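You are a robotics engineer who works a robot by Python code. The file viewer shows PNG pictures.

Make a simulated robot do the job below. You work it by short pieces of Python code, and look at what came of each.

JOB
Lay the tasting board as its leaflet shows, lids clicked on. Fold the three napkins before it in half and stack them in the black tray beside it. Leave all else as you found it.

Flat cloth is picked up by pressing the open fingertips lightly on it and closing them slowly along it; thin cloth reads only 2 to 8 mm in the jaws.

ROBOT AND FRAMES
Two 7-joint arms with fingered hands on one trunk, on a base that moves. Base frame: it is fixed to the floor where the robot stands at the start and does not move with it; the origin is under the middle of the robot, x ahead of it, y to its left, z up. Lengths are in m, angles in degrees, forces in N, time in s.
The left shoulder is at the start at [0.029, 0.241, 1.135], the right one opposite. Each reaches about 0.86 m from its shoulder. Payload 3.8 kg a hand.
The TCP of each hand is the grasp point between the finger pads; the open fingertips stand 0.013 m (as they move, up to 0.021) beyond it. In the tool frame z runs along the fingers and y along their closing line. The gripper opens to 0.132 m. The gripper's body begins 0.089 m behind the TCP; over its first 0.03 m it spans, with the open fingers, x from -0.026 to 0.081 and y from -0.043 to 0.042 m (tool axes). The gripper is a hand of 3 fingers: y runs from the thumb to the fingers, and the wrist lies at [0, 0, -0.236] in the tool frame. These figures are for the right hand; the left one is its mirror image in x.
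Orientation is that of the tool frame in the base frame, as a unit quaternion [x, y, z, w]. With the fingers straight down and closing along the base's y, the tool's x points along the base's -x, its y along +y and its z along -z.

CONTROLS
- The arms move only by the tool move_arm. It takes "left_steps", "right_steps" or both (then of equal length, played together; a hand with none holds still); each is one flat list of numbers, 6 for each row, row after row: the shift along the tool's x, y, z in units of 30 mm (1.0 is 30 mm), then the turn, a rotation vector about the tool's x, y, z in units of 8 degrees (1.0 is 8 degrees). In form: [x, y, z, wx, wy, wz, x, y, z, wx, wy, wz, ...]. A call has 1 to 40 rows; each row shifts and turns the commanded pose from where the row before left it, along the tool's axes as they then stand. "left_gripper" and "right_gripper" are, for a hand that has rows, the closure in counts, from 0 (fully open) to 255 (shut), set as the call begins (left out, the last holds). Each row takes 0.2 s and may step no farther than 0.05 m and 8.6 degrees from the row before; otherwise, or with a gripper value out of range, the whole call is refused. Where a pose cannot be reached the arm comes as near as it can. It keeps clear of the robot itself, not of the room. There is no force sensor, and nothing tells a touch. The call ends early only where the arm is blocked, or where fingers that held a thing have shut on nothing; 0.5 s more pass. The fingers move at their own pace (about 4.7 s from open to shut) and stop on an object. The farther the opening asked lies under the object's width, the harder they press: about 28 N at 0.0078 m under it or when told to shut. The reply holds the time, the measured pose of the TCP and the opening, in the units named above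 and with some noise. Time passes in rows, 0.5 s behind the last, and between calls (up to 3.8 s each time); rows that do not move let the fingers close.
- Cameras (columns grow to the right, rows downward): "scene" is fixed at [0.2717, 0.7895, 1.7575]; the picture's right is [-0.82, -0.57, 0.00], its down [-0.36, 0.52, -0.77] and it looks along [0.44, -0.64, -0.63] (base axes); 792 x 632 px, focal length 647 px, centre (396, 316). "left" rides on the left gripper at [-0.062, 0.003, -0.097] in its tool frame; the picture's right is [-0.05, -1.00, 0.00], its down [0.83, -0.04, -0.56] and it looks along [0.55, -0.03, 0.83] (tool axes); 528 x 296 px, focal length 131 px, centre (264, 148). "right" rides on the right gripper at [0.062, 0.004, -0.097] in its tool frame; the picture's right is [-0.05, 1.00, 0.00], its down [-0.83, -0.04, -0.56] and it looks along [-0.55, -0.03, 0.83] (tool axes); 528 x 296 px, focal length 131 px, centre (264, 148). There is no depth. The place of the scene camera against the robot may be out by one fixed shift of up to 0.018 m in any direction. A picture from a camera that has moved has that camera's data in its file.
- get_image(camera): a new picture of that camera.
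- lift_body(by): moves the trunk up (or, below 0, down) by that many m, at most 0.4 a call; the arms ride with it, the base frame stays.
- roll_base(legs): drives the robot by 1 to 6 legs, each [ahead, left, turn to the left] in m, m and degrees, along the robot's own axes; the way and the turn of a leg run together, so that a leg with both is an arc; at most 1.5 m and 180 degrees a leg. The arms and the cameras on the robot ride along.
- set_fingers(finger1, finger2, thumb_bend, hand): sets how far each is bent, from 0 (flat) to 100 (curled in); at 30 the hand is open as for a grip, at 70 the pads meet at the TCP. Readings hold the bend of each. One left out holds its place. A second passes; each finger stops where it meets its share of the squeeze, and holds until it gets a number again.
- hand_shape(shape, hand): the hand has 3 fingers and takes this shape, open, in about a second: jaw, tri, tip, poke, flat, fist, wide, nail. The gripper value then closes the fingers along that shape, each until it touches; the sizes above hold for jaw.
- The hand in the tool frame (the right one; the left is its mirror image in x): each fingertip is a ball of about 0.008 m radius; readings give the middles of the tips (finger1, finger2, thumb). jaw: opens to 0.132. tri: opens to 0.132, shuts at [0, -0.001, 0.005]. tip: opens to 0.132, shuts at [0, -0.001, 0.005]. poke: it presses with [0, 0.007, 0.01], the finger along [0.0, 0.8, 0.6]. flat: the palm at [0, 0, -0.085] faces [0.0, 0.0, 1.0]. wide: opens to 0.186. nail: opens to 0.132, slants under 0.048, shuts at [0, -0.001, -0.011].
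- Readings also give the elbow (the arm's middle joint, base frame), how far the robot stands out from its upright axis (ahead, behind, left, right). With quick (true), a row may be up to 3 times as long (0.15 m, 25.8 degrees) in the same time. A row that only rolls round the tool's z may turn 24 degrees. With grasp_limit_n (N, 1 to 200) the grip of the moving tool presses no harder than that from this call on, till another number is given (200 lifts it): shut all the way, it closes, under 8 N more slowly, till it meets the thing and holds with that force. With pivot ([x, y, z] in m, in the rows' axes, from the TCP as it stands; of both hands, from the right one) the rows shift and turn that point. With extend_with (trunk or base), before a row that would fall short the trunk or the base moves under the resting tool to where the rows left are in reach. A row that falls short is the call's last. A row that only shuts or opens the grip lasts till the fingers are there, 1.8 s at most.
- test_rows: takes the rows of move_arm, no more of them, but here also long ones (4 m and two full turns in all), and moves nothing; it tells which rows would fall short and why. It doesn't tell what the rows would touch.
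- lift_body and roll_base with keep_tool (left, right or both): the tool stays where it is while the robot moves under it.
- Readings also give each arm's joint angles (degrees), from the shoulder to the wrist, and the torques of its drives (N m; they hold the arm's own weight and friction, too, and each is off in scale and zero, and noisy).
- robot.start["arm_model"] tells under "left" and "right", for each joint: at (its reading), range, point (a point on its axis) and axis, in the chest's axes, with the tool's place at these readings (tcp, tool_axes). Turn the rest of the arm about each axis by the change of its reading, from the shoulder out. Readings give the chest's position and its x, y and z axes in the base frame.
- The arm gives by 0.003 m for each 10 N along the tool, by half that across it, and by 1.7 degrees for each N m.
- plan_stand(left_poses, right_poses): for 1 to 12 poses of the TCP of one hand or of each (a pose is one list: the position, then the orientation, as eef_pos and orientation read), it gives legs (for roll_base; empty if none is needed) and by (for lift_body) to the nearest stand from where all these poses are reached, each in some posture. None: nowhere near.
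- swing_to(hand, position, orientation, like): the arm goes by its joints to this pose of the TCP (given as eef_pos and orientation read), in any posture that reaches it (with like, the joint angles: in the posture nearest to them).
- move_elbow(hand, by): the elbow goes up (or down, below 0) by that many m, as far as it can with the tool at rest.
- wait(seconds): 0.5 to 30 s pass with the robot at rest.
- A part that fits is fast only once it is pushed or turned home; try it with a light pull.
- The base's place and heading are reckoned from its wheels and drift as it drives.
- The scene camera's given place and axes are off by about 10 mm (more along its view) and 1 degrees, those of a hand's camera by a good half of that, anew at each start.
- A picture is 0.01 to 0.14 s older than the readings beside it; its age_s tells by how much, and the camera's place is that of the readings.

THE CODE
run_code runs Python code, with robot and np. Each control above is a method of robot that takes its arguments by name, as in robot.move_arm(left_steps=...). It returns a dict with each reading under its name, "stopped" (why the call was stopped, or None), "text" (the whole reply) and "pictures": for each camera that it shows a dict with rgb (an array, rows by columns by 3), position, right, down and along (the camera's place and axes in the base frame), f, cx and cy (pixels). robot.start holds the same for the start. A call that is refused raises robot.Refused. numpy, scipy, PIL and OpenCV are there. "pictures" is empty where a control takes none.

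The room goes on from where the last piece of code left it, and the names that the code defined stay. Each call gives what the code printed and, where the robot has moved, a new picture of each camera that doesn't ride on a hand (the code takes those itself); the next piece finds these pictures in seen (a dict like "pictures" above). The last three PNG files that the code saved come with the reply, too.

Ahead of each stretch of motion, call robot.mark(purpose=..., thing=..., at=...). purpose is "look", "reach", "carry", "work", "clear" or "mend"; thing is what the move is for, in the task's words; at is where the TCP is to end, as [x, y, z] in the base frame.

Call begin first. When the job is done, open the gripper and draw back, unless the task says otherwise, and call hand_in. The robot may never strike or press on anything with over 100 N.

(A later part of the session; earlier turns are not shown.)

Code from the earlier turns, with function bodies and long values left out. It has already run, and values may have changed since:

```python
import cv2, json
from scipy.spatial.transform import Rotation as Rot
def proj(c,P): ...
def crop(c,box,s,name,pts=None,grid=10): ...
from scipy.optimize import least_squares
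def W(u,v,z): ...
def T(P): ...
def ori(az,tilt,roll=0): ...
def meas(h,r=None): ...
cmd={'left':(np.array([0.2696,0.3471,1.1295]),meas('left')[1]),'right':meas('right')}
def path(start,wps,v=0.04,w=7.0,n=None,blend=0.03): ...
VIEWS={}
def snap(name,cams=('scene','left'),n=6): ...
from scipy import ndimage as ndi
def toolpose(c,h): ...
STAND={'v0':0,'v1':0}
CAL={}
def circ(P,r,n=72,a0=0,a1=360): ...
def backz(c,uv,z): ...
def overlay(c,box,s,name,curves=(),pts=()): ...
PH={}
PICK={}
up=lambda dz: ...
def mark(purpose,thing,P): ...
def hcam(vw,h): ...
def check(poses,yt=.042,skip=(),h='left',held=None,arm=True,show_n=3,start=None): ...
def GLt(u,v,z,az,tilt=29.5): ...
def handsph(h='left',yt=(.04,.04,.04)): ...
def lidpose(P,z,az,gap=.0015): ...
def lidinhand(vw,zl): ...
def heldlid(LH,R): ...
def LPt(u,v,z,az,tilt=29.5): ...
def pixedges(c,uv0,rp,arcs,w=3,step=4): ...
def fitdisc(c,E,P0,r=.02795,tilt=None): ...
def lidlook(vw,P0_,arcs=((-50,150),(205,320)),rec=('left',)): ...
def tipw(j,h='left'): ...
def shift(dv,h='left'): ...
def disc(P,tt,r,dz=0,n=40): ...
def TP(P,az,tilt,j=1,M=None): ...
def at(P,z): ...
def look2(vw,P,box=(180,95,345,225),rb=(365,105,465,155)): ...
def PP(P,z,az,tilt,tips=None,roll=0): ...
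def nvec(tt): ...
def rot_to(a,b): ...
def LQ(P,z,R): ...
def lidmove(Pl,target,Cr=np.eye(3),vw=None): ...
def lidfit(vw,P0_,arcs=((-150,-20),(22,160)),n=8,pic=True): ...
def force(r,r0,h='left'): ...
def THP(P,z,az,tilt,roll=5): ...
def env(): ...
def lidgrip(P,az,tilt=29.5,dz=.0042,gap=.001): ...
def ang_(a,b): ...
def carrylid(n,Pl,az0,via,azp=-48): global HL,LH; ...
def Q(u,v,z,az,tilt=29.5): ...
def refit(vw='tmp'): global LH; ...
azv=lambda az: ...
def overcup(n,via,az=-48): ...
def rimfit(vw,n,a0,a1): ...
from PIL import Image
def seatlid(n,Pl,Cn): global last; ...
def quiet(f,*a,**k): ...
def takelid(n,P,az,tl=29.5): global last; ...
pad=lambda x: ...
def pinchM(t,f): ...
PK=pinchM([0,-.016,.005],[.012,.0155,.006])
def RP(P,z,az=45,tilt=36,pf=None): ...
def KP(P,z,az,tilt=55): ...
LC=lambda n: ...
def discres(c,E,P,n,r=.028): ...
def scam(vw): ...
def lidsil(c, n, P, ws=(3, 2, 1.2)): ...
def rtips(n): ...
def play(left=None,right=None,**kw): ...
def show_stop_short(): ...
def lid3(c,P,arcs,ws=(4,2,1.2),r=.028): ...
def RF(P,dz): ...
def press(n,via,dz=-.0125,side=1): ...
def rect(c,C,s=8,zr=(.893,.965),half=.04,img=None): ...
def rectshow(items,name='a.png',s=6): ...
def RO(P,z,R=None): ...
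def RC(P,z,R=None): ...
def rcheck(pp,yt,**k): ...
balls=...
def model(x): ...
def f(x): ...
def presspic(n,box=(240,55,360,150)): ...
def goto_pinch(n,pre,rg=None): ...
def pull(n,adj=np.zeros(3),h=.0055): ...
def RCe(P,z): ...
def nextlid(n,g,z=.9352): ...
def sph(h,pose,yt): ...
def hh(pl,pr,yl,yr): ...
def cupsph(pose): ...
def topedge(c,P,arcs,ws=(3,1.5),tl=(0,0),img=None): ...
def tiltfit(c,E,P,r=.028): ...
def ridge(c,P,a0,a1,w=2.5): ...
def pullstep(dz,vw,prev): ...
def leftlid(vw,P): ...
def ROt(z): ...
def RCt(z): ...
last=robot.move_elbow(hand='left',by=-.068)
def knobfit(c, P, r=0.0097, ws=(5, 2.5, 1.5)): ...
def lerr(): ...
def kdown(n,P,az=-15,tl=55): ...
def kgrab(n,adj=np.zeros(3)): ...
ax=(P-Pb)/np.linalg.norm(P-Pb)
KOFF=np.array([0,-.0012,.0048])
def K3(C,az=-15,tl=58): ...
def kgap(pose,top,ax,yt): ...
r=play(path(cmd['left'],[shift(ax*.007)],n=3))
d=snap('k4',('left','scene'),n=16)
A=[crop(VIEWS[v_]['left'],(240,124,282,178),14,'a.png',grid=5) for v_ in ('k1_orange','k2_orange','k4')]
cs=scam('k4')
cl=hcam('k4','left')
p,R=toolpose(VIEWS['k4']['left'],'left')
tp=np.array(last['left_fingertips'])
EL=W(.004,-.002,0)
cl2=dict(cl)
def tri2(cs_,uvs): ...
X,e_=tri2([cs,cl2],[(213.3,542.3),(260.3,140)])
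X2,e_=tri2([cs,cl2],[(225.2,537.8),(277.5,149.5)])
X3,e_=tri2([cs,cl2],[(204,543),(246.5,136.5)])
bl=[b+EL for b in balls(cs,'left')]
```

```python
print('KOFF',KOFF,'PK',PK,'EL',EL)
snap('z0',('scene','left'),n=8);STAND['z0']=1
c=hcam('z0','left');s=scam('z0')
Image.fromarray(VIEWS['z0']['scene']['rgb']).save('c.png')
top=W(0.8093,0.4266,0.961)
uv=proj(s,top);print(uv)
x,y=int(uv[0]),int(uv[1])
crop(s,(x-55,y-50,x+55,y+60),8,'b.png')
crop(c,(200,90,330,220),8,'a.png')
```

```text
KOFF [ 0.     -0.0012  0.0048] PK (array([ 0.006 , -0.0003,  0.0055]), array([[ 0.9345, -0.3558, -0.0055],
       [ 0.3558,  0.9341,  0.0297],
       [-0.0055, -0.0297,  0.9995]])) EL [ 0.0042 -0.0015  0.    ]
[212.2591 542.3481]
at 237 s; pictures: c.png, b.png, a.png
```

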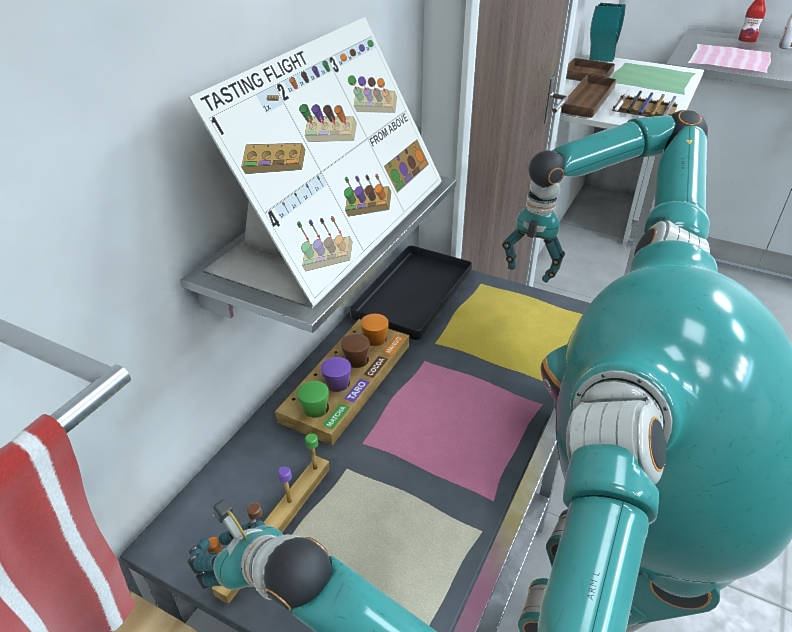

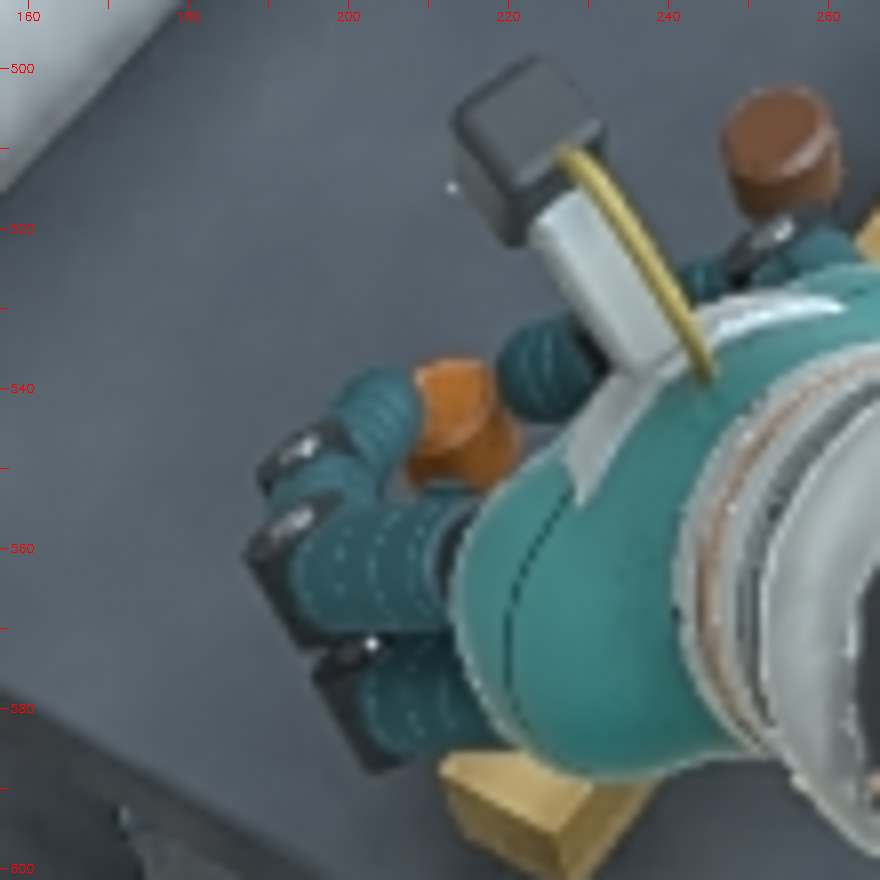

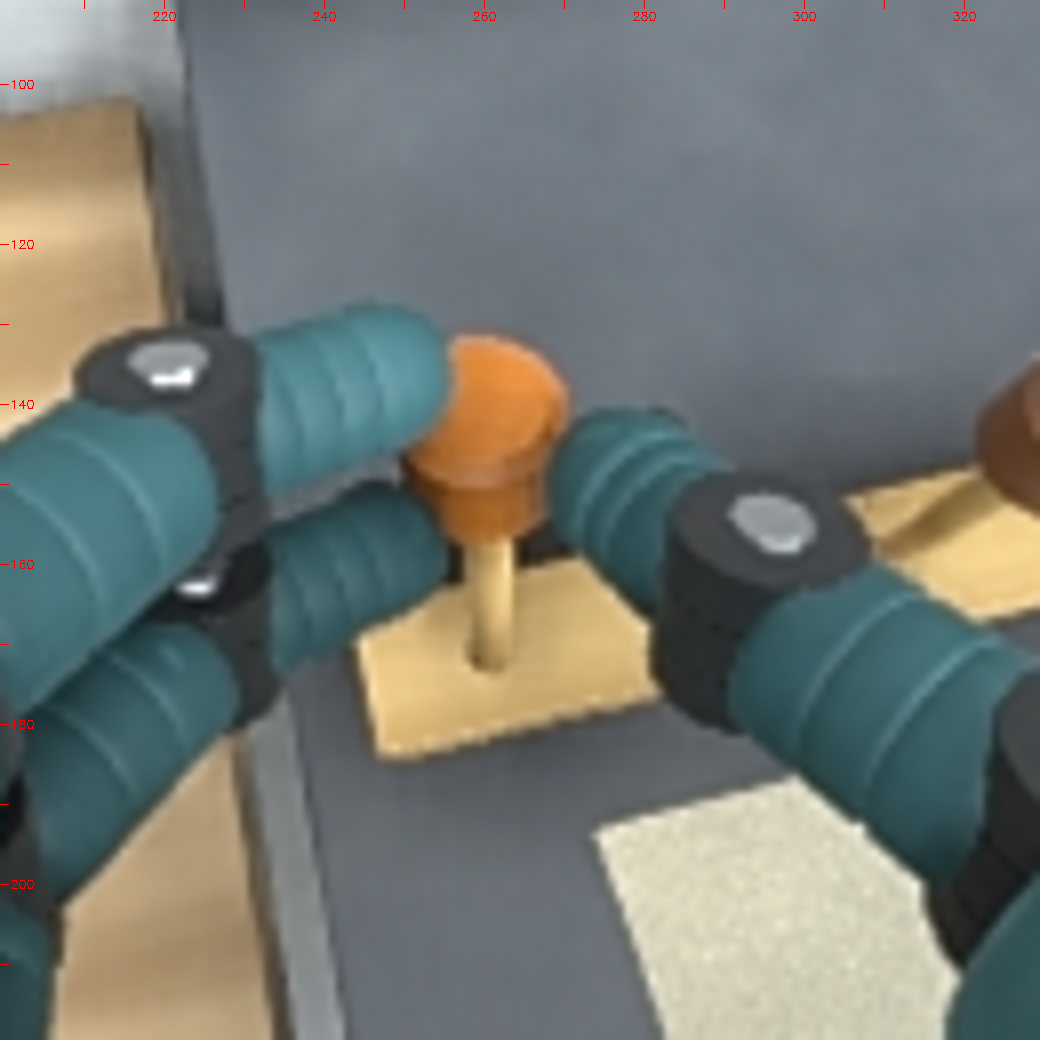

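```python
ks=list(VIEWS)[-14:]
for k in ks:
    d=VIEWS[k]
    if 'left' in d:
        c=hcam(k,'left');p,R=meas('left',d['r'])
        print(k,[x for x in d if x not in('r','cmd')],'t',d['r']['time'],'cam',T(c['position']).round(4),'tcp',T(p).round(4),'z',T(R[:,2]).round(2),d['r']['left_fingertips'])
print(CAL['mount']['left'],{k:v for k,v in hcam('z0','left').items() if k!='rgb'})
Image.fromarray(cv2.resize(VIEWS['z0']['left']['rgb'],None,fx=3,fy=3,interpolation=cv2.INTER_CUBIC)).save('a.png')
```

```text
t9 ['left', 'right'] t 201.3 cam [ 0.7275 -0.1258  0.9967] tcp [ 0.7468 -0.1661  0.8916] z [ 0.4  -0.75 -0.53] [[-0.012, 0.0302, 0.0053], [0.0116, 0.0271, 0.0043], [0.0005, -0.0285, 0.0038]]
t10 ['left', 'right'] t 204.5 cam [ 0.7273 -0.1258  0.997 ] tcp [ 0.7469 -0.1662  0.8919] z [ 0.4  -0.75 -0.53] [[-0.012, 0.0302, 0.0053], [0.0116, 0.0271, 0.0043], [0.0005, -0.0285, 0.0038]]
t11 ['left', 'right'] t 209.2 cam [ 0.7268 -0.1258  0.9972] tcp [ 0.7465 -0.1658  0.8924] z [ 0.4  -0.75 -0.53] [[-0.0122, 0.0287, 0.0051], [0.0117, 0.0259, 0.004], [0.0005, -0.0285, 0.0038]]
t12 ['left', 'right'] t 210.3 cam [ 0.7273 -0.1257  0.9968] tcp [ 0.7471 -0.1657  0.892 ] z [ 0.4  -0.75 -0.53] [[-0.0122, 0.0287, 0.0051], [0.0117, 0.0259, 0.004], [0.0005, -0.0285, 0.0038]]
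t13 ['left', 'right'] t 212.2 cam [ 0.7271 -0.1259  0.9971] tcp [ 0.7469 -0.1659  0.8922] z [ 0.4  -0.75 -0.53] [[-0.0122, 0.0287, 0.0051], [0.0117, 0.0259, 0.004], [0.0005, -0.0285, 0.0038]]
t14 ['left', 'right'] t 213.5 cam [ 0.7272 -0.1257  0.9968] tcp [ 0.7469 -0.1657  0.8919] z [ 0.39 -0.75 -0.53] [[-0.0122, 0.0287, 0.0051], [0.0117, 0.0259, 0.004], [0.0005, -0.0285, 0.0038]]
t15 ['left', 'right'] t 214.4 cam [ 0.727  -0.1258  0.997 ] tcp [ 0.7467 -0.1657  0.8921] z [ 0.39 -0.75 -0.53] [[-0.0122, 0.0287, 0.0051], [0.0117, 0.0259, 0.004], [0.0005, -0.0285, 0.0038]]
t16 ['scene', 'left', 'right'] t 219.7 cam [ 0.7159 -0.032   1.0526] tcp [ 0.7376 -0.0664  0.9459] z [ 0.46 -0.68 -0.57] [[-0.0114, 0.0373, 0.0037], [0.0123, 0.0384, 0.0054], [-0.0001, -0.0391, 0.0043]]
k0 ['scene', 'left', 'right'] t 229.7 cam [0.7392 0.416  1.0888] tcp [0.786  0.4298 0.9859] z [ 0.8  -0.18 -0.57] [[-0.0124, 0.0239, 0.0058], [0.0121, 0.0245, 0.0058], [-0.0001, -0.0252, 0.0042]]
k1_orange ['left'] t 234.9 cam [0.7619 0.4381 1.0637] tcp [0.7944 0.4285 0.9545] z [ 0.76 -0.2  -0.62] [[-0.0118, 0.0211, 0.0052], [0.0119, 0.0211, 0.0044], [-0.0003, -0.0221, 0.005]]
k2_orange ['left'] t 235.9 cam [0.763  0.4399 1.0637] tcp [0.7956 0.4308 0.9547] z [ 0.76 -0.2  -0.62] [[-0.0121, 0.0117, 0.0039], [0.0129, 0.0163, 0.0049], [0.0004, -0.0149, 0.0046]]
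k3 ['left'] t 233.0 cam [0.7403 0.4152 1.0627] tcp [0.7872 0.4292 0.9596] z [ 0.8  -0.18 -0.57] [[-0.0118, 0.0142, 0.0051], [0.0121, 0.0143, 0.0044], [-0.0001, -0.0155, 0.0037]]
k4 ['left', 'scene'] t 237.0 cam [0.7637 0.4399 1.0707] tcp [0.7961 0.4308 0.9617] z [ 0.76 -0.2  -0.61] [[-0.0121, 0.0129, 0.0052], [0.0123, 0.0134, 0.0041], [0.0, -0.0142, 0.0034]]
z0 ['scene', 'left'] t 237.0 cam [0.7637 0.4399 1.0707] tcp [0.7961 0.4308 0.9617] z [ 0.76 -0.2  -0.61] [[-0.0121, 0.0129, 0.0052], [0.0123, 0.0134, 0.0041], [0.0, -0.0142, 0.0034]]
(array([-0.0653,  0.0006, -0.0939]), array([[-0.0527,  0.833 ,  0.5507],
       [-0.9986, -0.0438, -0.0294],
       [-0.0004, -0.5515,  0.8342]])) {'position': array([0.7108, 0.5211, 1.0707]), 'right': array([-0.1183, -0.9923,  0.0368]), 'down': array([-0.9427,  0.1006, -0.3182]), 'along': array([ 0.312 , -0.0723, -0.9473]), 'f': 131.2, 'cx': 264.0, 'cy': 148.0}
at 237 s; pictures: a.png
```

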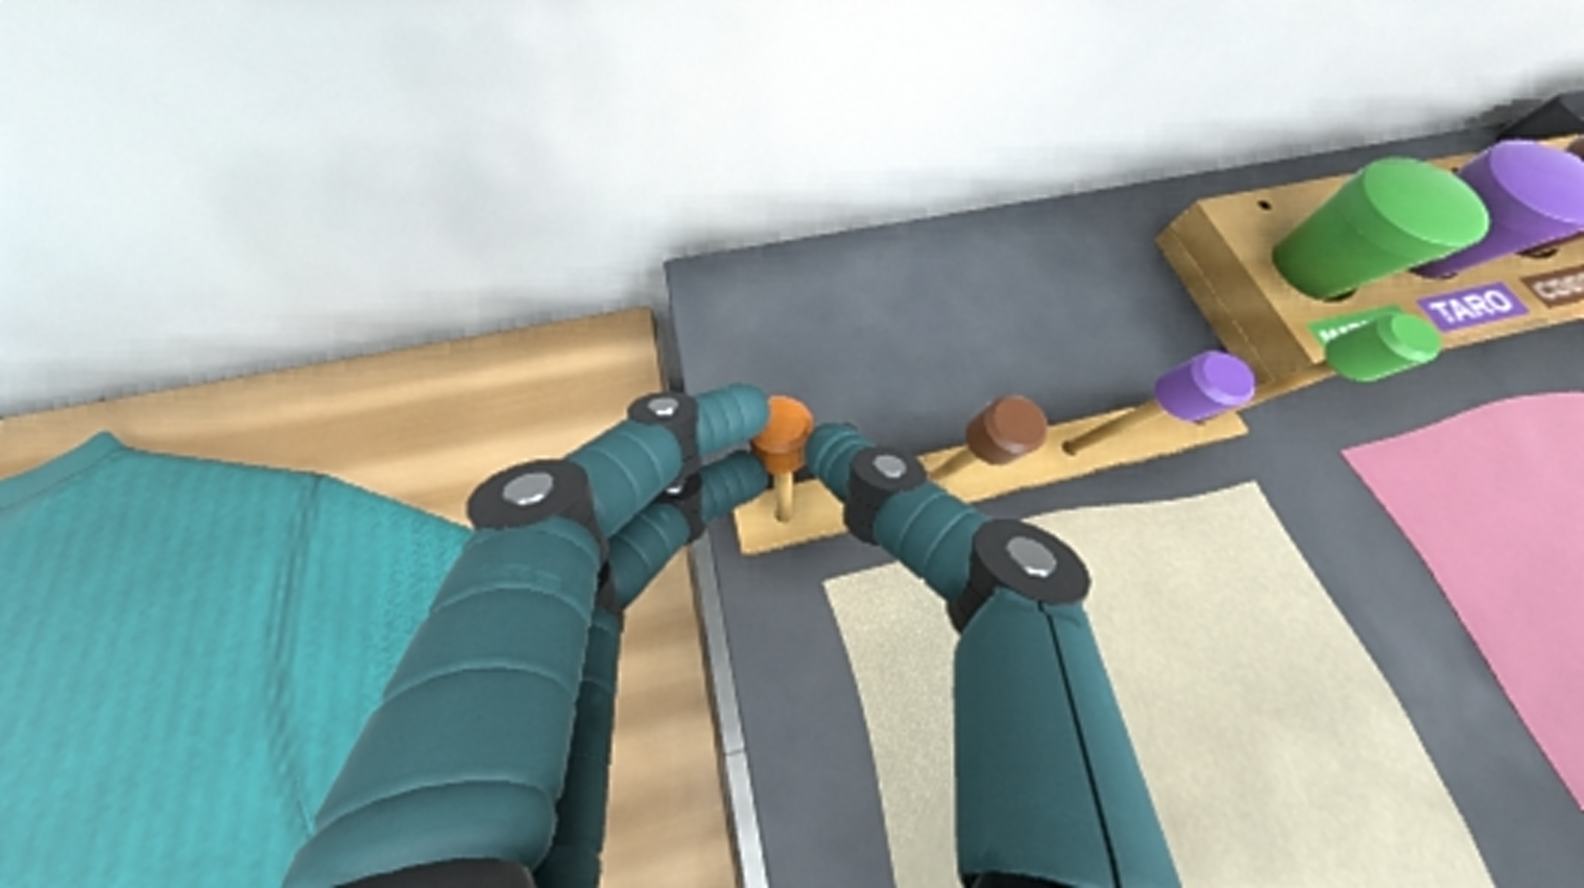

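```python
def kmodel(top,ax,r,h,ch,n=48):
    ax=ax/np.linalg.norm(ax);a=np.cross(ax,[0,1,0]);a/=np.linalg.norm(a);b=np.cross(ax,a);t=np.linspace(0,2*np.pi,n,endpoint=False)
    C=np.outer(np.cos(t),a)+np.outer(np.sin(t),b)
    return [top+(r-ch)*C,top-ch*ax+r*C,top-h*ax+r*C]
A=[]
for vw in ['k0','k3','k1_orange','z0']:
    c=hcam(vw,'left');row=[]
    for n in ['brown','purple','green']:
        P=at(PICK[n],.9595) ;uv=proj(c,P-up(.007));x,y=int(uv[0]),int(uv[1])
        row.append(overlay(c,(x-25,y-18,x+25,y+18),9,'a.png',kmodel(P,up(1.),.0097,.014,.0015,24)))
    A.append(np.hstack(row))
Image.fromarray(np.vstack(A)).save('a.png')
print(PICK)
```

```text
{'green': array([0.7662, 0.291 , 0.9596]), 'purple': array([0.7579, 0.3659, 0.9596]), 'brown': array([0.7491, 0.4389, 0.9595]), 'orange': array([0.7413, 0.5135, 0.9595])}
at 237 s; pictures: a.png
```

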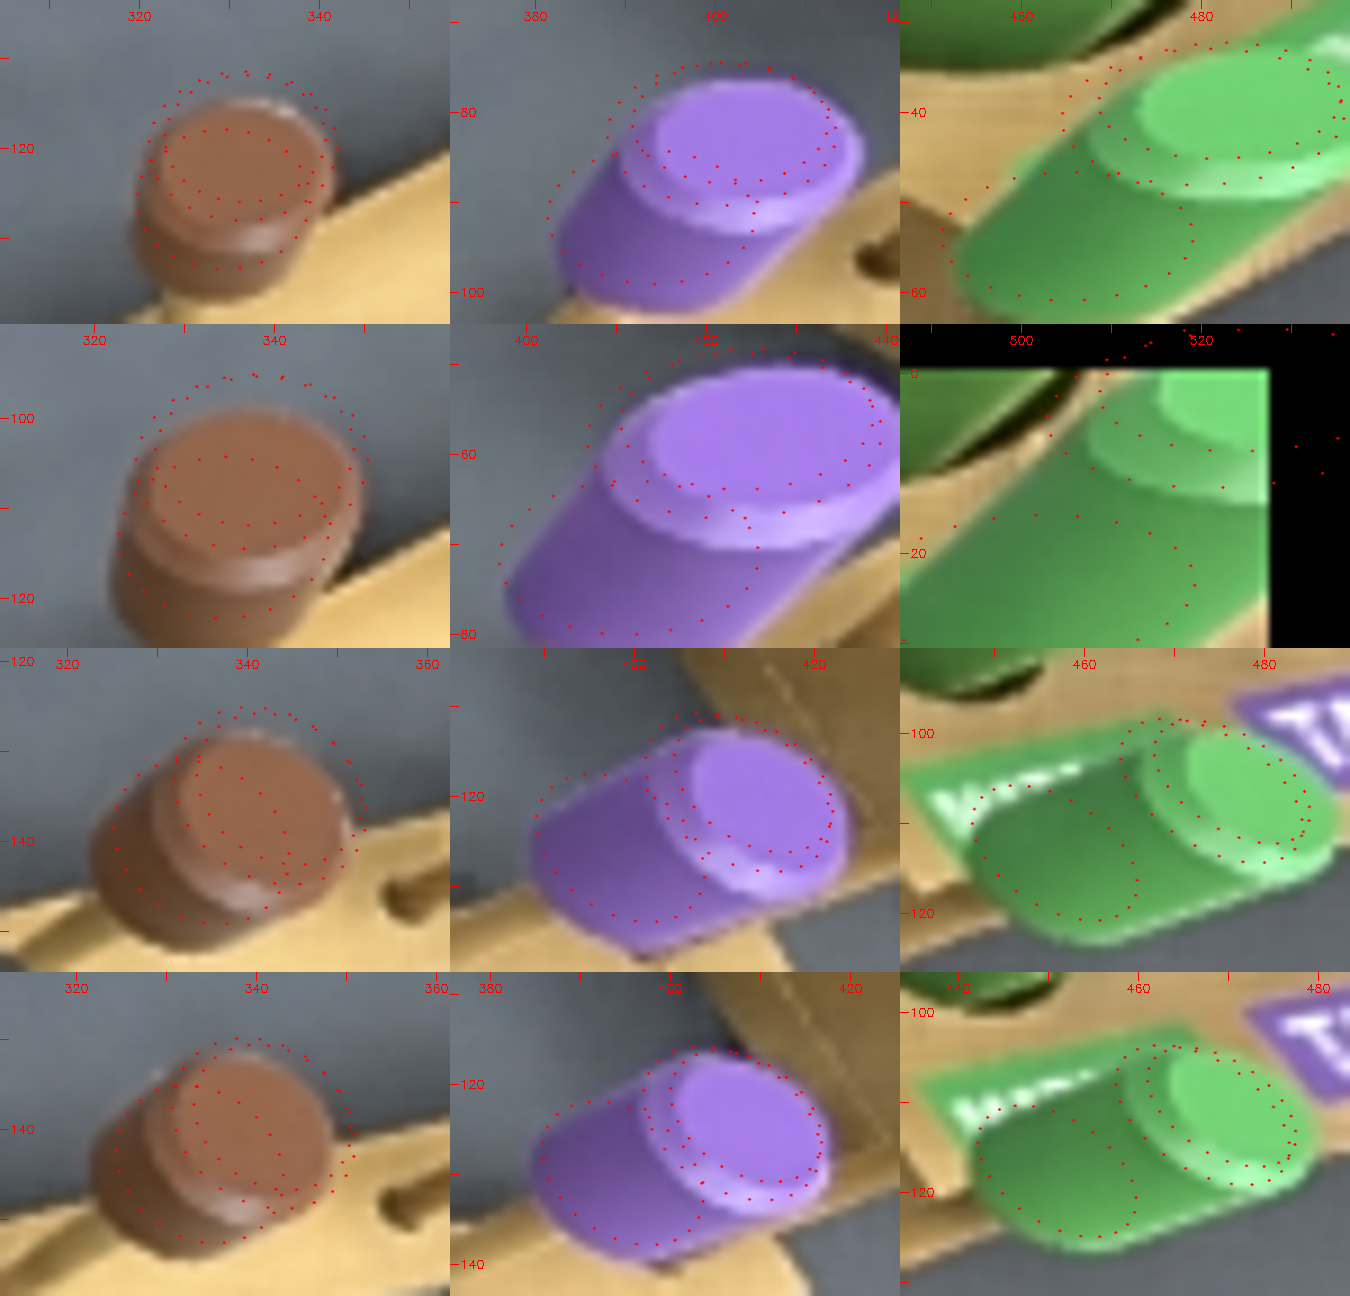

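```python
from scipy.spatial import ConvexHull
def sil(c,top,ax,r,h,ch,dirs):
    uv=proj(c,np.vstack(kmodel(top,ax,r,h,ch,120)));d=uv@dirs.T;return d.max(0),uv[d.argmax(0)]
def siledges(c,top,ax,r,h,ch,w=3,n=60,thr=8):
    uv=proj(c,np.vstack(kmodel(top,ax,r,h,ch,120)));H=uv[ConvexHull(uv).vertices];H=np.vstack([H,H[:1]])
    s=np.r_[0,np.cumsum(np.linalg.norm(np.diff(H,axis=0),axis=1))];t=np.linspace(0,s[-1],n,endpoint=False)
    f=lambda t:np.c_[np.interp(t%s[-1],s,H[:,0]),np.interp(t%s[-1],s,H[:,1])]
    p=f(t);tg=f(t+.5)-f(t-.5);tg/=np.linalg.norm(tg,axis=1)[:,None];N=np.c_[tg[:,1],-tg[:,0]];N*=np.sign((N*(p-p.mean(0))).sum(1))[:,None]
    ts=np.arange(-w-.5,w+.51,.125);pts=p[:,None]+ts[None,:,None]*N[:,None];im=c['rgb'].astype(np.float32)
    pf=np.stack([ndi.map_coordinates(im[...,k],[pts[...,1],pts[...,0]],order=3,mode='nearest') for k in range(3)],-1)
    g=np.linalg.norm(pf[:,8:]-pf[:,:-8],axis=2);j=g.argmax(1);ok=(j>0)&(j<g.shape[1]-1)&(g.max(1)>thr)&(p[:,0]<im.shape[1]-4)&(p[:,1]>4)&(p[:,0]>4)&(p[:,1]<im.shape[0]-4)
    return (p+ts[4:-4][j][:,None]*N)[ok],N[ok]
VS=['k0','k3','k1_orange','z0'];NS=['brown','purple','green']
cams={v:hcam(v,'left') for v in VS}
x=np.r_[np.concatenate([at(PICK[n],.9595)-W(.004,-.001,0) for n in NS]),.0097,.015,.002]
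for w_ in (3,2,1.5,1.2):
    E={(v,i):siledges(cams[v],x[3*i:3*i+3],up(1.),*x[9:],w=w_) for v in VS for i in range(3)}
    def res(x): return np.concatenate([(e*N).sum(1)-sil(cams[v],x[3*i:3*i+3],up(1.),*x[9:],N)[0] for (v,i),(e,N) in E.items()])
    s_=least_squares(res,x,loss='cauchy',f_scale=.3,x_scale=.001,diff_step=None);x=s_.x
    print([T(x[3*i:3*i+3]).round(4) for i in range(3)],(x[9:]*1000).round(2),np.median(np.abs(s_.fun)).round(2))
XK=x.copy()
A=[]
for vw in VS:
    c=cams[vw];row=[]
    for i,n in enumerate(NS):
        P=x[3*i:3*i+3];uv=proj(c,P-up(.007));a,b=int(uv[0]),int(uv[1])
        row.append(overlay(c,(a-25,b-18,a+25,b+18),9,'a.png',kmodel(P,up(1.),*x[9:],24)))
    A.append(np.hstack(row))
Image.fromarray(np.vstack(A)).save('a.png')
```

```text
[array([0.7909, 0.3552, 0.9583]), array([0.7905, 0.2801, 0.9599]), array([0.7913, 0.2018, 0.9588])] [ 9.94 16.97  2.59] 0.32
[array([0.7911, 0.355 , 0.9587]), array([0.7906, 0.2796, 0.9604]), array([0.7913, 0.202 , 0.9602])] [10.04 17.94  3.58] 0.36
[array([0.7911, 0.355 , 0.9584]), array([0.7906, 0.2798, 0.9603]), array([0.7913, 0.2021, 0.96  ])] [10.04 17.64  3.33] 0.34
[array([0.791 , 0.3551, 0.9588]), array([0.7906, 0.2798, 0.9604]), array([0.7912, 0.2023, 0.9602])] [10.03 17.75  3.46] 0.29
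at 237 s; pictures: a.png
```

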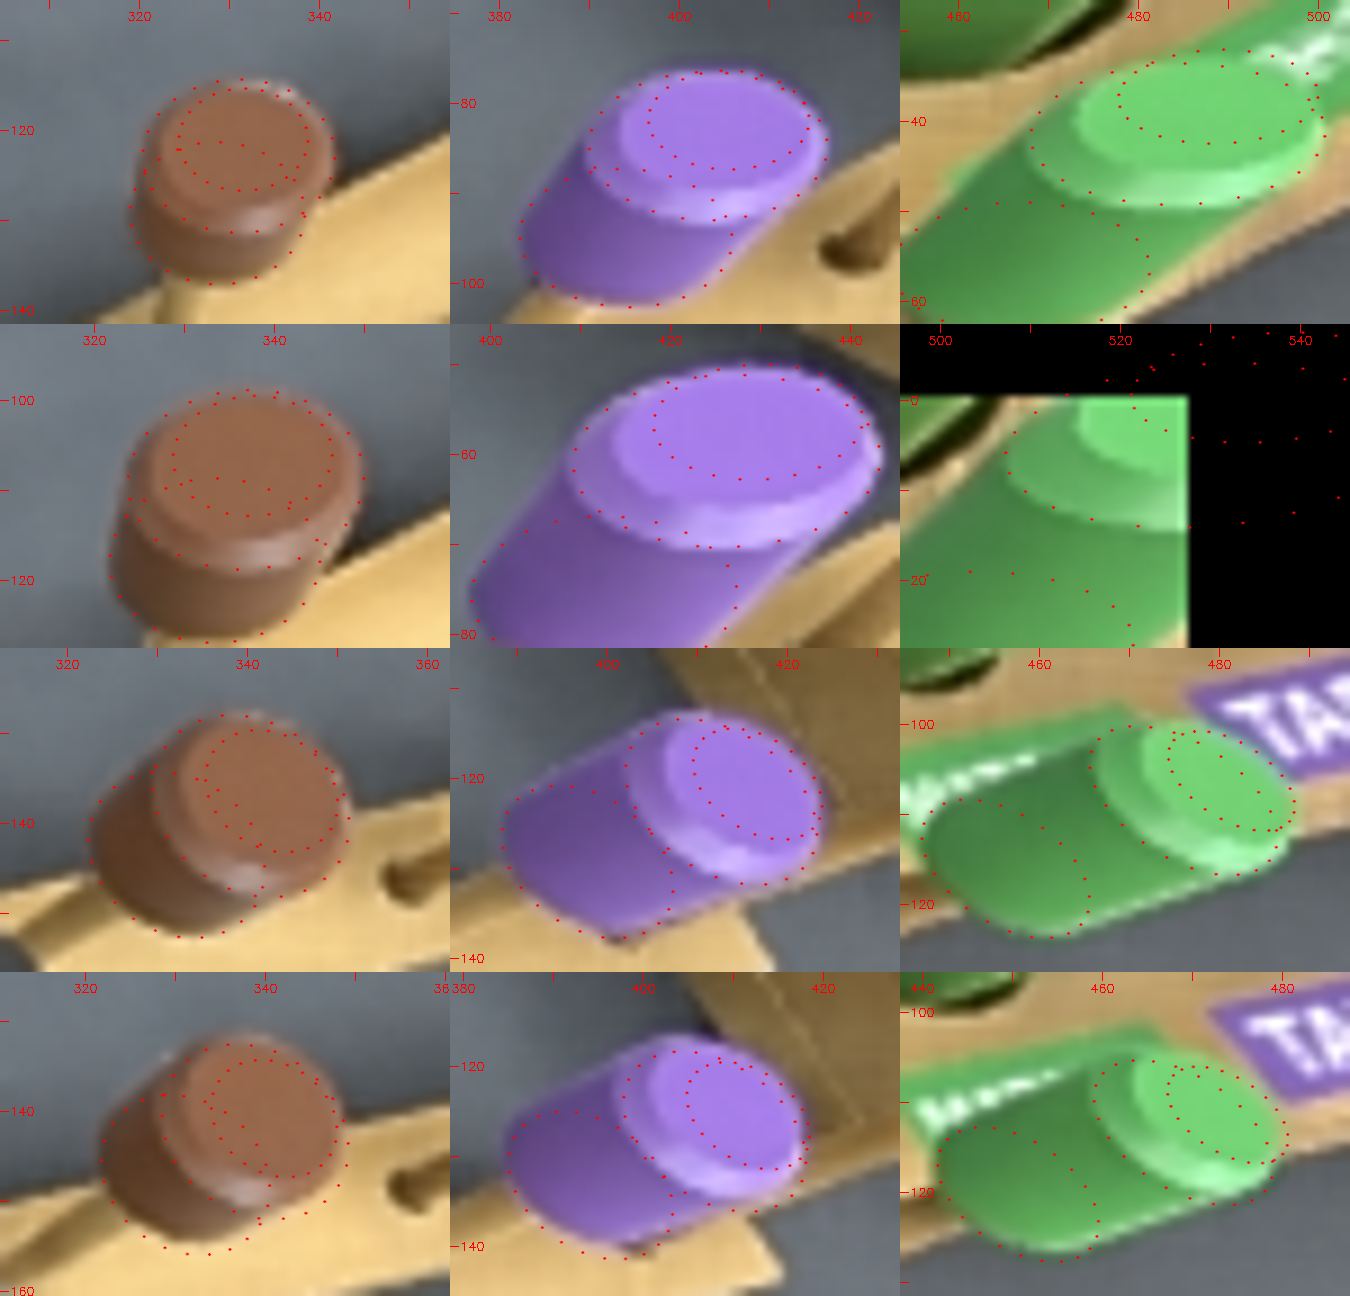

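```python
KR,KH,KC=.010,.016,.002
def camadj(c,dx):
    c=dict(c);Rr=Rot.from_rotvec(dx[3:]).as_matrix();c['position']=c['position']+dx[:3]
    for k in('right','down','along'):c[k]=Rr@c[k]
    return c
# refit with fixed knob shape, per view translation
x=XK[:9].copy();x[2::3]-=.0014;x=np.r_[x,np.zeros(3*4)]
for w_ in (2,1.5,1.2):
    cc=lambda x,j:camadj(cams[VS[j]],np.r_[0,0,0,x[9+3*j:12+3*j]])
    E={(j,i):siledges(cc(x,j),x[3*i:3*i+3],up(1.),KR,KH,KC,w=w_) for j in range(4) for i in range(3)}
    def res(x): return np.r_[np.concatenate([(e*N).sum(1)-sil(cc(x,j),x[3*i:3*i+3],up(1.),KR,KH,KC,N)[0] for (j,i),(e,N) in E.items()]),x[9:]*60]
    s_=least_squares(res,x,loss='cauchy',f_scale=.3,x_scale=.001);x=s_.x
    print([T(x[3*i:3*i+3]).round(4) for i in range(3)],np.degrees(x[9:]).round(2),np.median(np.abs(s_.fun)).round(2))
c=cams['z0']
def notfinger(c,e,N):
    im=c['rgb'].astype(float);ok=[]
    for p,n in zip(e,N):
        k=True
        for d in(-1.5,1.5):
            q=np.clip(np.round(p+d*n).astype(int),0,[527,295]);r_,g_,b_=im[q[1],q[0]]
            if g_>r_*1.3 and b_>r_*1.3 and abs(g_-b_)<.25*g_: k=False
        ok.append(k)
    return np.array(ok,bool)
hole=backz(c,np.array([[260.3,171.8]]),.880)[0];print('hole',T(hole))
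top=W(.806,.428,.957)
for w_ in (3,2,1.5,1.2):
    e,N=siledges(c,top,top-hole,KR,KH,KC,w=w_,n=90);ok=notfinger(c,e,N);e,N=e[ok],N[ok]
    s_=least_squares(lambda t:np.r_[(e*N).sum(1)-sil(c,t,t-hole,KR,KH,KC,N)[0],(np.linalg.norm(t-hole)-.0785)*300],top,loss='cauchy',f_scale=.3,x_scale=.001);top=s_.x
    ax=(top-hole)/np.linalg.norm(top-hole);print(T(top).round(4),len(e),np.median(np.abs(s_.fun)).round(2),'ax',T(ax).round(3),np.linalg.norm(top-hole).round(4))
p,R=meas('left');print('knob centre in tool',(R.T@(top-.009*ax-p)*1000).round(1))
overlay(c,(225,115,300,190),12,'a.png',kmodel(top,ax,KR,KH,KC,24)+balls(c,'left')+[np.array([top-t*ax for t in np.linspace(.016,.08,10)])])
```

```text
[array([0.7906, 0.3558, 0.9579]), array([0.79  , 0.2816, 0.9601]), array([0.7898, 0.2073, 0.9609])] [ 0.13 -0.03 -0.04  0.1  -0.05 -0.03  0.15 -0.01 -0.23  0.01  0.6  -0.19] 0.2
[array([0.7905, 0.3561, 0.9583]), array([0.7902, 0.2818, 0.9602]), array([0.7898, 0.2079, 0.961 ])] [ 0.18 -0.05 -0.01  0.15 -0.1  -0.01  0.18 -0.02 -0.22  0.03  0.61 -0.17] 0.19
[array([0.7905, 0.3561, 0.9583]), array([0.7901, 0.2817, 0.9601]), array([0.7897, 0.2079, 0.961 ])] [ 0.18 -0.04 -0.03  0.14 -0.08 -0.02  0.18  0.   -0.23  0.03  0.62 -0.19] 0.18
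hole [0.7903 0.432  0.88  ]
[0.8086 0.4294 0.9578] 57 0.4 ax [ 0.228 -0.033  0.973] 0.08
[0.807  0.4298 0.962 ] 55 0.18 ax [ 0.199 -0.027  0.98 ] 0.0837
[0.8069 0.4298 0.9622] 52 0.14 ax [ 0.198 -0.026  0.98 ] 0.0839
[0.8069 0.4298 0.9624] 48 0.1 ax [ 0.197 -0.026  0.98 ] 0.0841
knob centre in tool [ 0.9  1.5 12. ]
at 237 s; pictures: a.png
```

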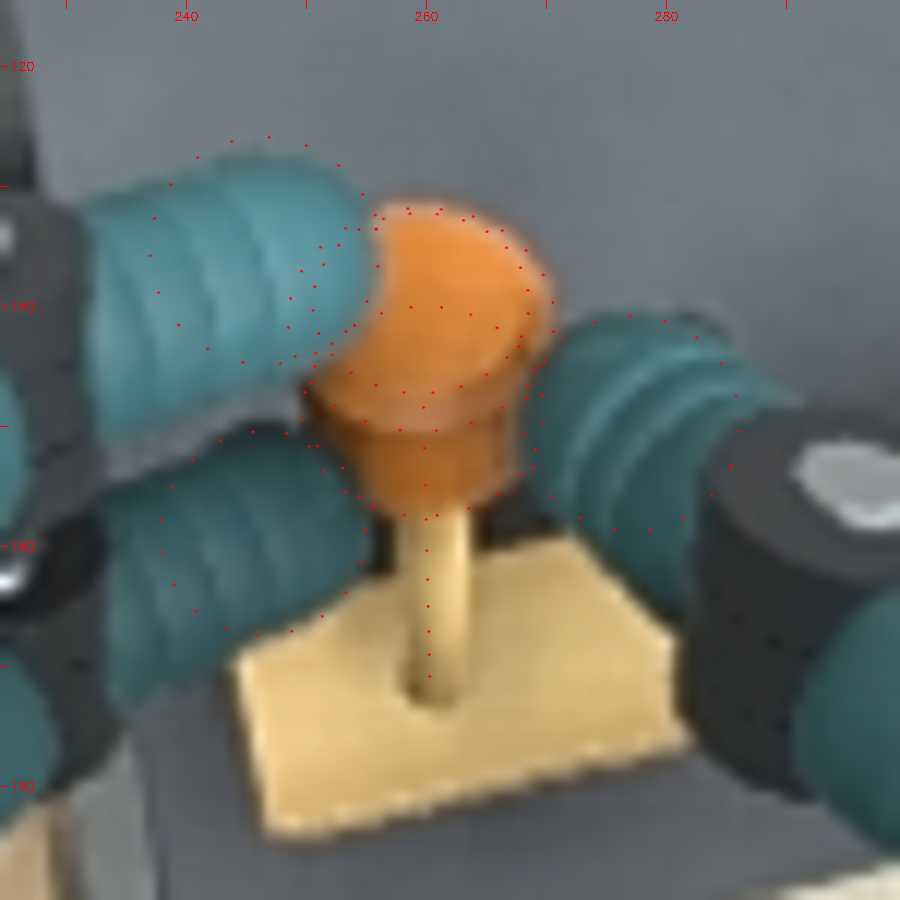

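```python
def kfit(c,top,hole,ws=(3,2,1.5,1.2),L=None,wl=300,ax0=None):
    for w_ in ws:
        A_=lambda t:(t-hole) if ax0 is None else ax0
        e,N=siledges(c,top,A_(top),KR,KH,KC,w=w_,n=90);ok=notfinger(c,e,N);e,N=e[ok],N[ok]
        s_=least_squares(lambda t:np.r_[(e*N).sum(1)-sil(c,t,A_(t),KR,KH,KC,N)[0],[] if L is None else [(np.linalg.norm(t-hole)-L)*wl]],top,loss='cauchy',f_scale=.3,x_scale=.001);top=s_.x
    ax=A_(top)/np.linalg.norm(A_(top));return top,ax,np.median(np.abs(s_.fun)).round(2),len(e)
A=[]
for vw,t0 in [('k0',W(.7905,.431,.9585)),('k3',W(.799,.431,.958)),('k1_orange',W(.799,.431,.958)),('k2_orange',W(.801,.431,.958)),('z0',W(.807,.43,.96))]:
    c=hcam(vw,'left');top,ax,e_,n_=kfit(c,t0,hole);p,R=meas('left',VIEWS[vw]['r'])
    print(vw,T(top).round(4),e_,n_,'lean',T(ax).round(3),'centre in tool',(R.T@(top-.009*ax-p)*1000).round(1),'axis in tool',(R.T@ax).round(2))
    uv=proj(c,top-.008*ax);a,b=int(uv[0]),int(uv[1])
    A.append(overlay(c,(a-22,b-22,a+22,b+40),7,'a.png',kmodel(top,ax,KR,KH,KC,24)+[np.array([top-t*ax for t in np.linspace(.016,.08,10)])]))
Image.fromarray(np.hstack(A)).save('a.png')
```

```text
k0 [0.7898 0.4311 0.9588] 0.08 90 lean [-0.007 -0.012  1.   ] centre in tool [26.5 -8.6 23.4] axis in tool [-0.76  0.3  -0.57]
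k3 [0.7997 0.4273 0.9582] 0.12 57 lean [ 0.119 -0.06   0.991] centre in tool [ 2.3  0.3 15.4] axis in tool [-0.83  0.31 -0.46]
k1_orange [0.8008 0.4269 0.9559] 0.16 79 lean [ 0.136 -0.066  0.989] centre in tool [2.7 0.3 8.7] axis in tool [-0.87 -0.03 -0.49]
k2_orange [0.8    0.4314 0.9591] 0.17 52 lean [ 0.121 -0.008  0.993] centre in tool [1.7 1.5 5.2] axis in tool [-0.85  0.03 -0.52]
z0 [0.8069 0.4299 0.9624] 0.11 48 lean [ 0.196 -0.026  0.98 ] centre in tool [ 0.9  1.5 12. ] axis in tool [-0.89  0.03 -0.45]
at 237 s; pictures: a.png
```

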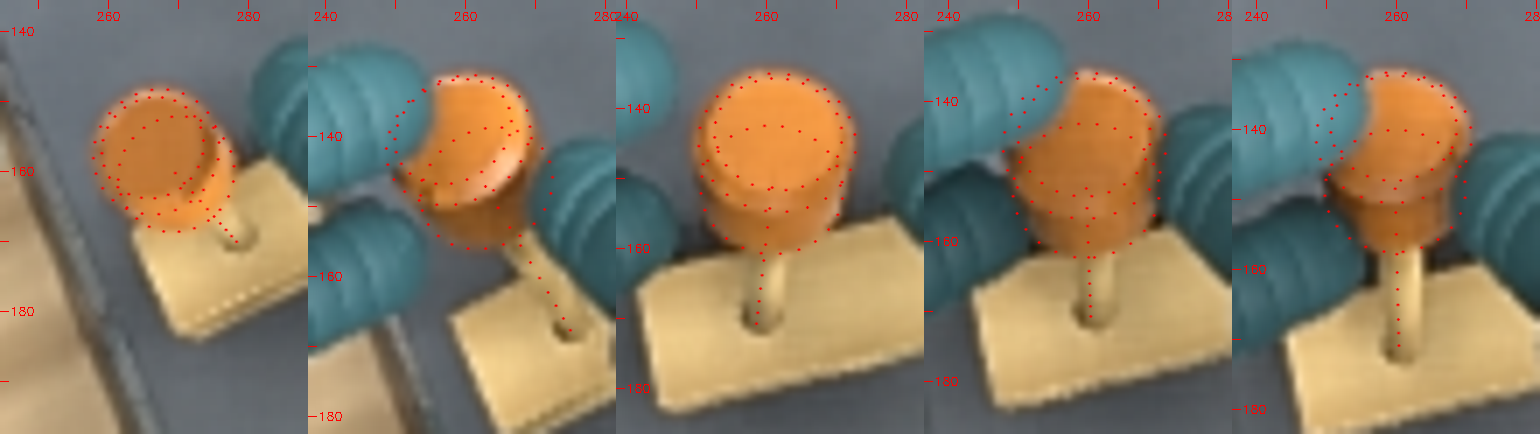

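```python
def K4(top,ax,az,rel=42,off=(0,-.0012,.0045)):
    # hand pose with the tips round the middle of the knob's side, at tilt rel against the pick's axis
    Rl=Rot.align_vectors([ax],[up(1.)])[0].as_matrix();R=Rl@ori(az,rel);return (top-.009*ax-R@np.array(off),R)
def kg(pose,top,ax,tips):
    o=[]
    for t in tips:
        q=pose[0]+pose[1]@np.array(t)-top;h=q@ax;rr=np.linalg.norm(q-h*ax)
        pr=np.array([[0,0],[KR-KC,0],[KR,-KC],[KR,-KH],[.003,-KH],[.003,-.09]]);P_=np.array([rr,h]);d=9
        for a,b in zip(pr,pr[1:]): s=np.clip((P_-a)@(b-a)/((b-a)@(b-a)),0,1);d=min(d,np.linalg.norm(P_-a-s*(b-a)))
        o.append((round((d-.008)*1000,1),round(h*1000,1)))
    return o
def tips(op): s=(op+.017)/2;return [[-.012,s-.0005,.005],[.012,s-.0005,.005],[0,-s-.0005,.004]]
topE=W(.8003,.4298,.957);axE=(topE-hole)/np.linalg.norm(topE-hole);print(T(axE))
g=K4(topE,axE,-15);g=(g[0]-lerr(),g[1]);print(T(g[0]),T(g[1][:,2]),kg(g,topE,axE,tips(.028)))
pp=[cmd['left']]*2+path(cmd['left'],[g],n=4)
check(pp,yt=(.025,)*3,show_n=5);play(pp,test=True)
```

```text
[ 0.1282 -0.0284  0.9913]
[0.7972 0.4315 0.9514] [ 0.5454 -0.1508 -0.8245] [(np.float64(6.8), np.float64(-1.6)), (np.float64(6.4), np.float64(-17.7)), (np.float64(4.2), np.float64(-8.9))]
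  pred q [ -4.  85.  31. 100. -87.  64. -98.] elbow [0.372 0.476 1.106]
  clear 6 rows [(4, 'knoborange', 6), (11, 'stickorange', 6), (27, 'knobbrown', 6), (34, 'stickbrown', 6), (42, 'towel', 6)]
6 rows: every row is in reach
left fingertips at the last pose, as now bent (base frame): [[0.759, 0.527, 0.954], [0.739, 0.53, 0.941], [0.744, 0.502, 0.949]]
at 237 s; pictures: scene
```

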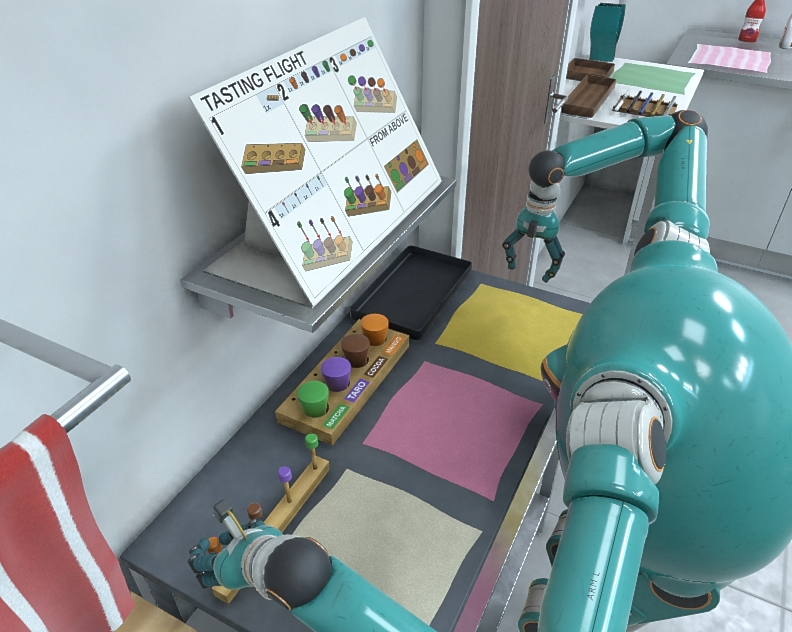

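```python
mark('mend','orange pick',g[0])
play(pp,lg=201)
def klook(vw,top0,hole,ax0=None,L=.0785,wl=150):
    snap(vw,('left',),n=8);STAND[vw]=1;c=hcam(vw,'left');top,ax,e_,n_=kfit(c,top0,hole,L=L if ax0 is None else None,wl=wl,ax0=ax0,ws=(4,3,2,1.5,1.2));p,R=meas('left')
    print(vw,'top',T(top).round(4),e_,n_,'axis',T(ax).round(3),'centre in tool',(R.T@(top-.009*ax-p)*1000).round(1),'axis in tool',(R.T@ax).round(2))
    print(' tips',last['left_fingertips'],[(float(a),float(b)) for a,b in kg((p,R),top,ax,last['left_fingertips'])])
    uv=proj(c,top-.008*ax);a,b=int(uv[0]),int(uv[1])
    overlay(c,(a-45,b-32,a+45,b+48),10,'a.png',kmodel(top,ax,KR,KH,KC,24)+balls(c,'left')+[np.array([top-t*ax for t in np.linspace(.016,.08,10)])])
    return top,ax
top,ax=klook('z1',topE,hole)
```

```text
t 239.2 stopped: None
left uvz [0.7969 0.4315 0.9514] err mm [-0.4  0.  -0. ] deg 0.16 open 0.0272 bend [62.0, 62.0, 62.0] 
   q [-3.8, 85.6, 30.9, 100.5, -87.2, 63.9, -98.2] elbow [0.372 0.476 1.107]
z1 top [0.8012 0.427  0.9576] 0.15 86 axis [ 0.138 -0.064  0.988] centre in tool [-1.7 -3.   4.5] axis in tool [-0.68 -0.03 -0.73]
 tips [[-0.0124, 0.0218, 0.0051], [0.0125, 0.0224, 0.0048], [0.001, -0.0227, 0.004]] [(8.3, -3.0), (9.4, -19.7), (1.9, -9.9)]
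at 239 s; pictures: scene, a.png
```

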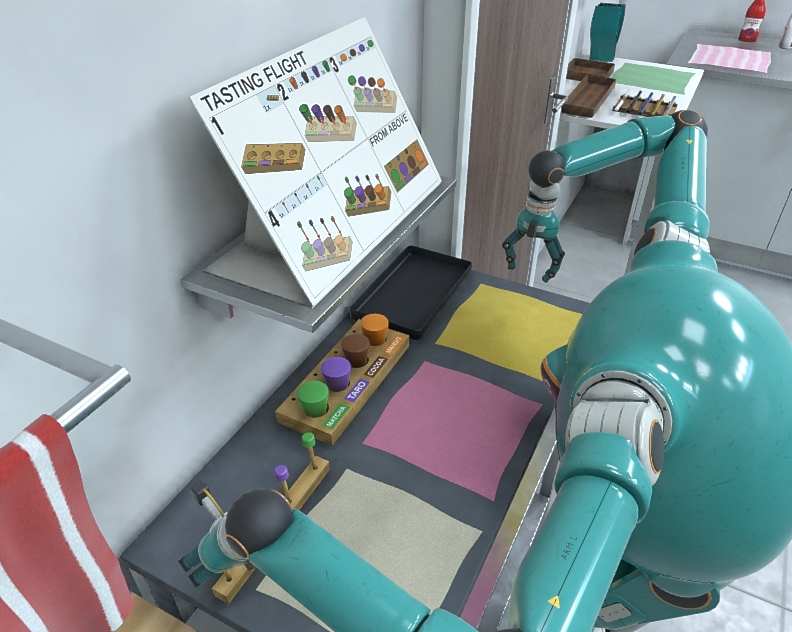

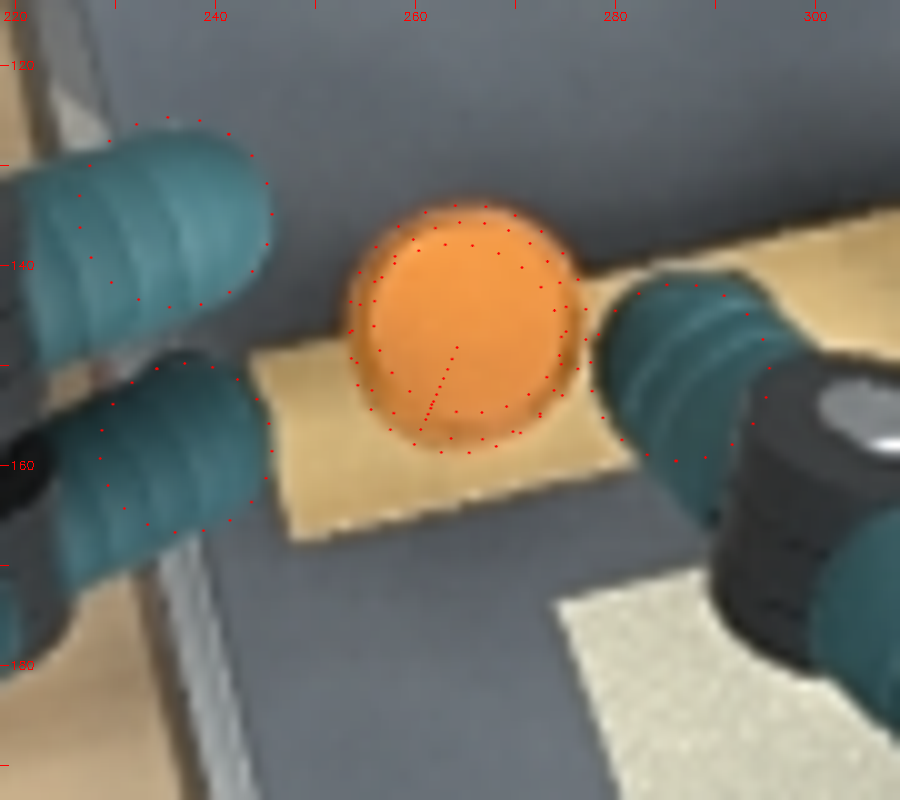

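```python
KO=(0,.0003,.0038)
g=K4(top,ax,-15,52,KO)
# keep the closing line level
z_=g[1][:,2];y_=np.cross(ax,z_);y_/=np.linalg.norm(y_);print(np.degrees(np.arccos(abs(y_@g[1][:,1]))))
g=(g[0]-lerr(),g[1]);print(T(g[0]),T(g[1][:,2]),T(g[1][:,1]),kg(g,top,ax,tips(.022)))
pp=path(cmd['left'],[g],n=3)
check(pp,yt=(.022,)*3,show_n=4,skip=('orange',));mark('mend','orange pick',g[0])
play(pp,lg=211)
top,ax=klook('z2',top,hole)
```

```text
8.537736462515939e-07
[0.7977 0.4279 0.9515] [ 0.6681 -0.1607 -0.7265] [0.2606 0.9651 0.0262] [(np.float64(2.8), np.float64(-0.2)), (np.float64(2.2), np.float64(-19.1)), (np.float64(2.2), np.float64(-9.0))]
  pred q [  -7.   78.   36.  106.  -92.   58. -100.] elbow [0.345 0.472 1.071]
  clear 3 rows [(26, 'knobbrown', 3), (33, 'stickbrown', 3), (44, 'towel', 1), (51, 'rack', 3)]
t 240.3 stopped: None
left uvz [0.7976 0.4276 0.9512] err mm [-0.  -0.3 -0.3] deg 0.41 open 0.0225 bend [64.0, 63.0, 63.0] 
   q [-7.1, 77.8, 35.4, 106.0, -92.8, 57.8, -99.1] elbow [0.346 0.472 1.072]
z2 top [0.8008 0.4274 0.958 ] 0.1 69 axis [ 0.133 -0.058  0.989] centre in tool [0.1 0.8 2.8] axis in tool [-0.78  0.01 -0.62]
 tips [[-0.0118, 0.0175, 0.0047], [0.0123, 0.019, 0.0042], [0.0004, -0.0193, 0.0044]] [(1.0, -0.7), (1.9, -19.3), (2.1, -10.3)]
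at 240 s; pictures: scene, a.png
```

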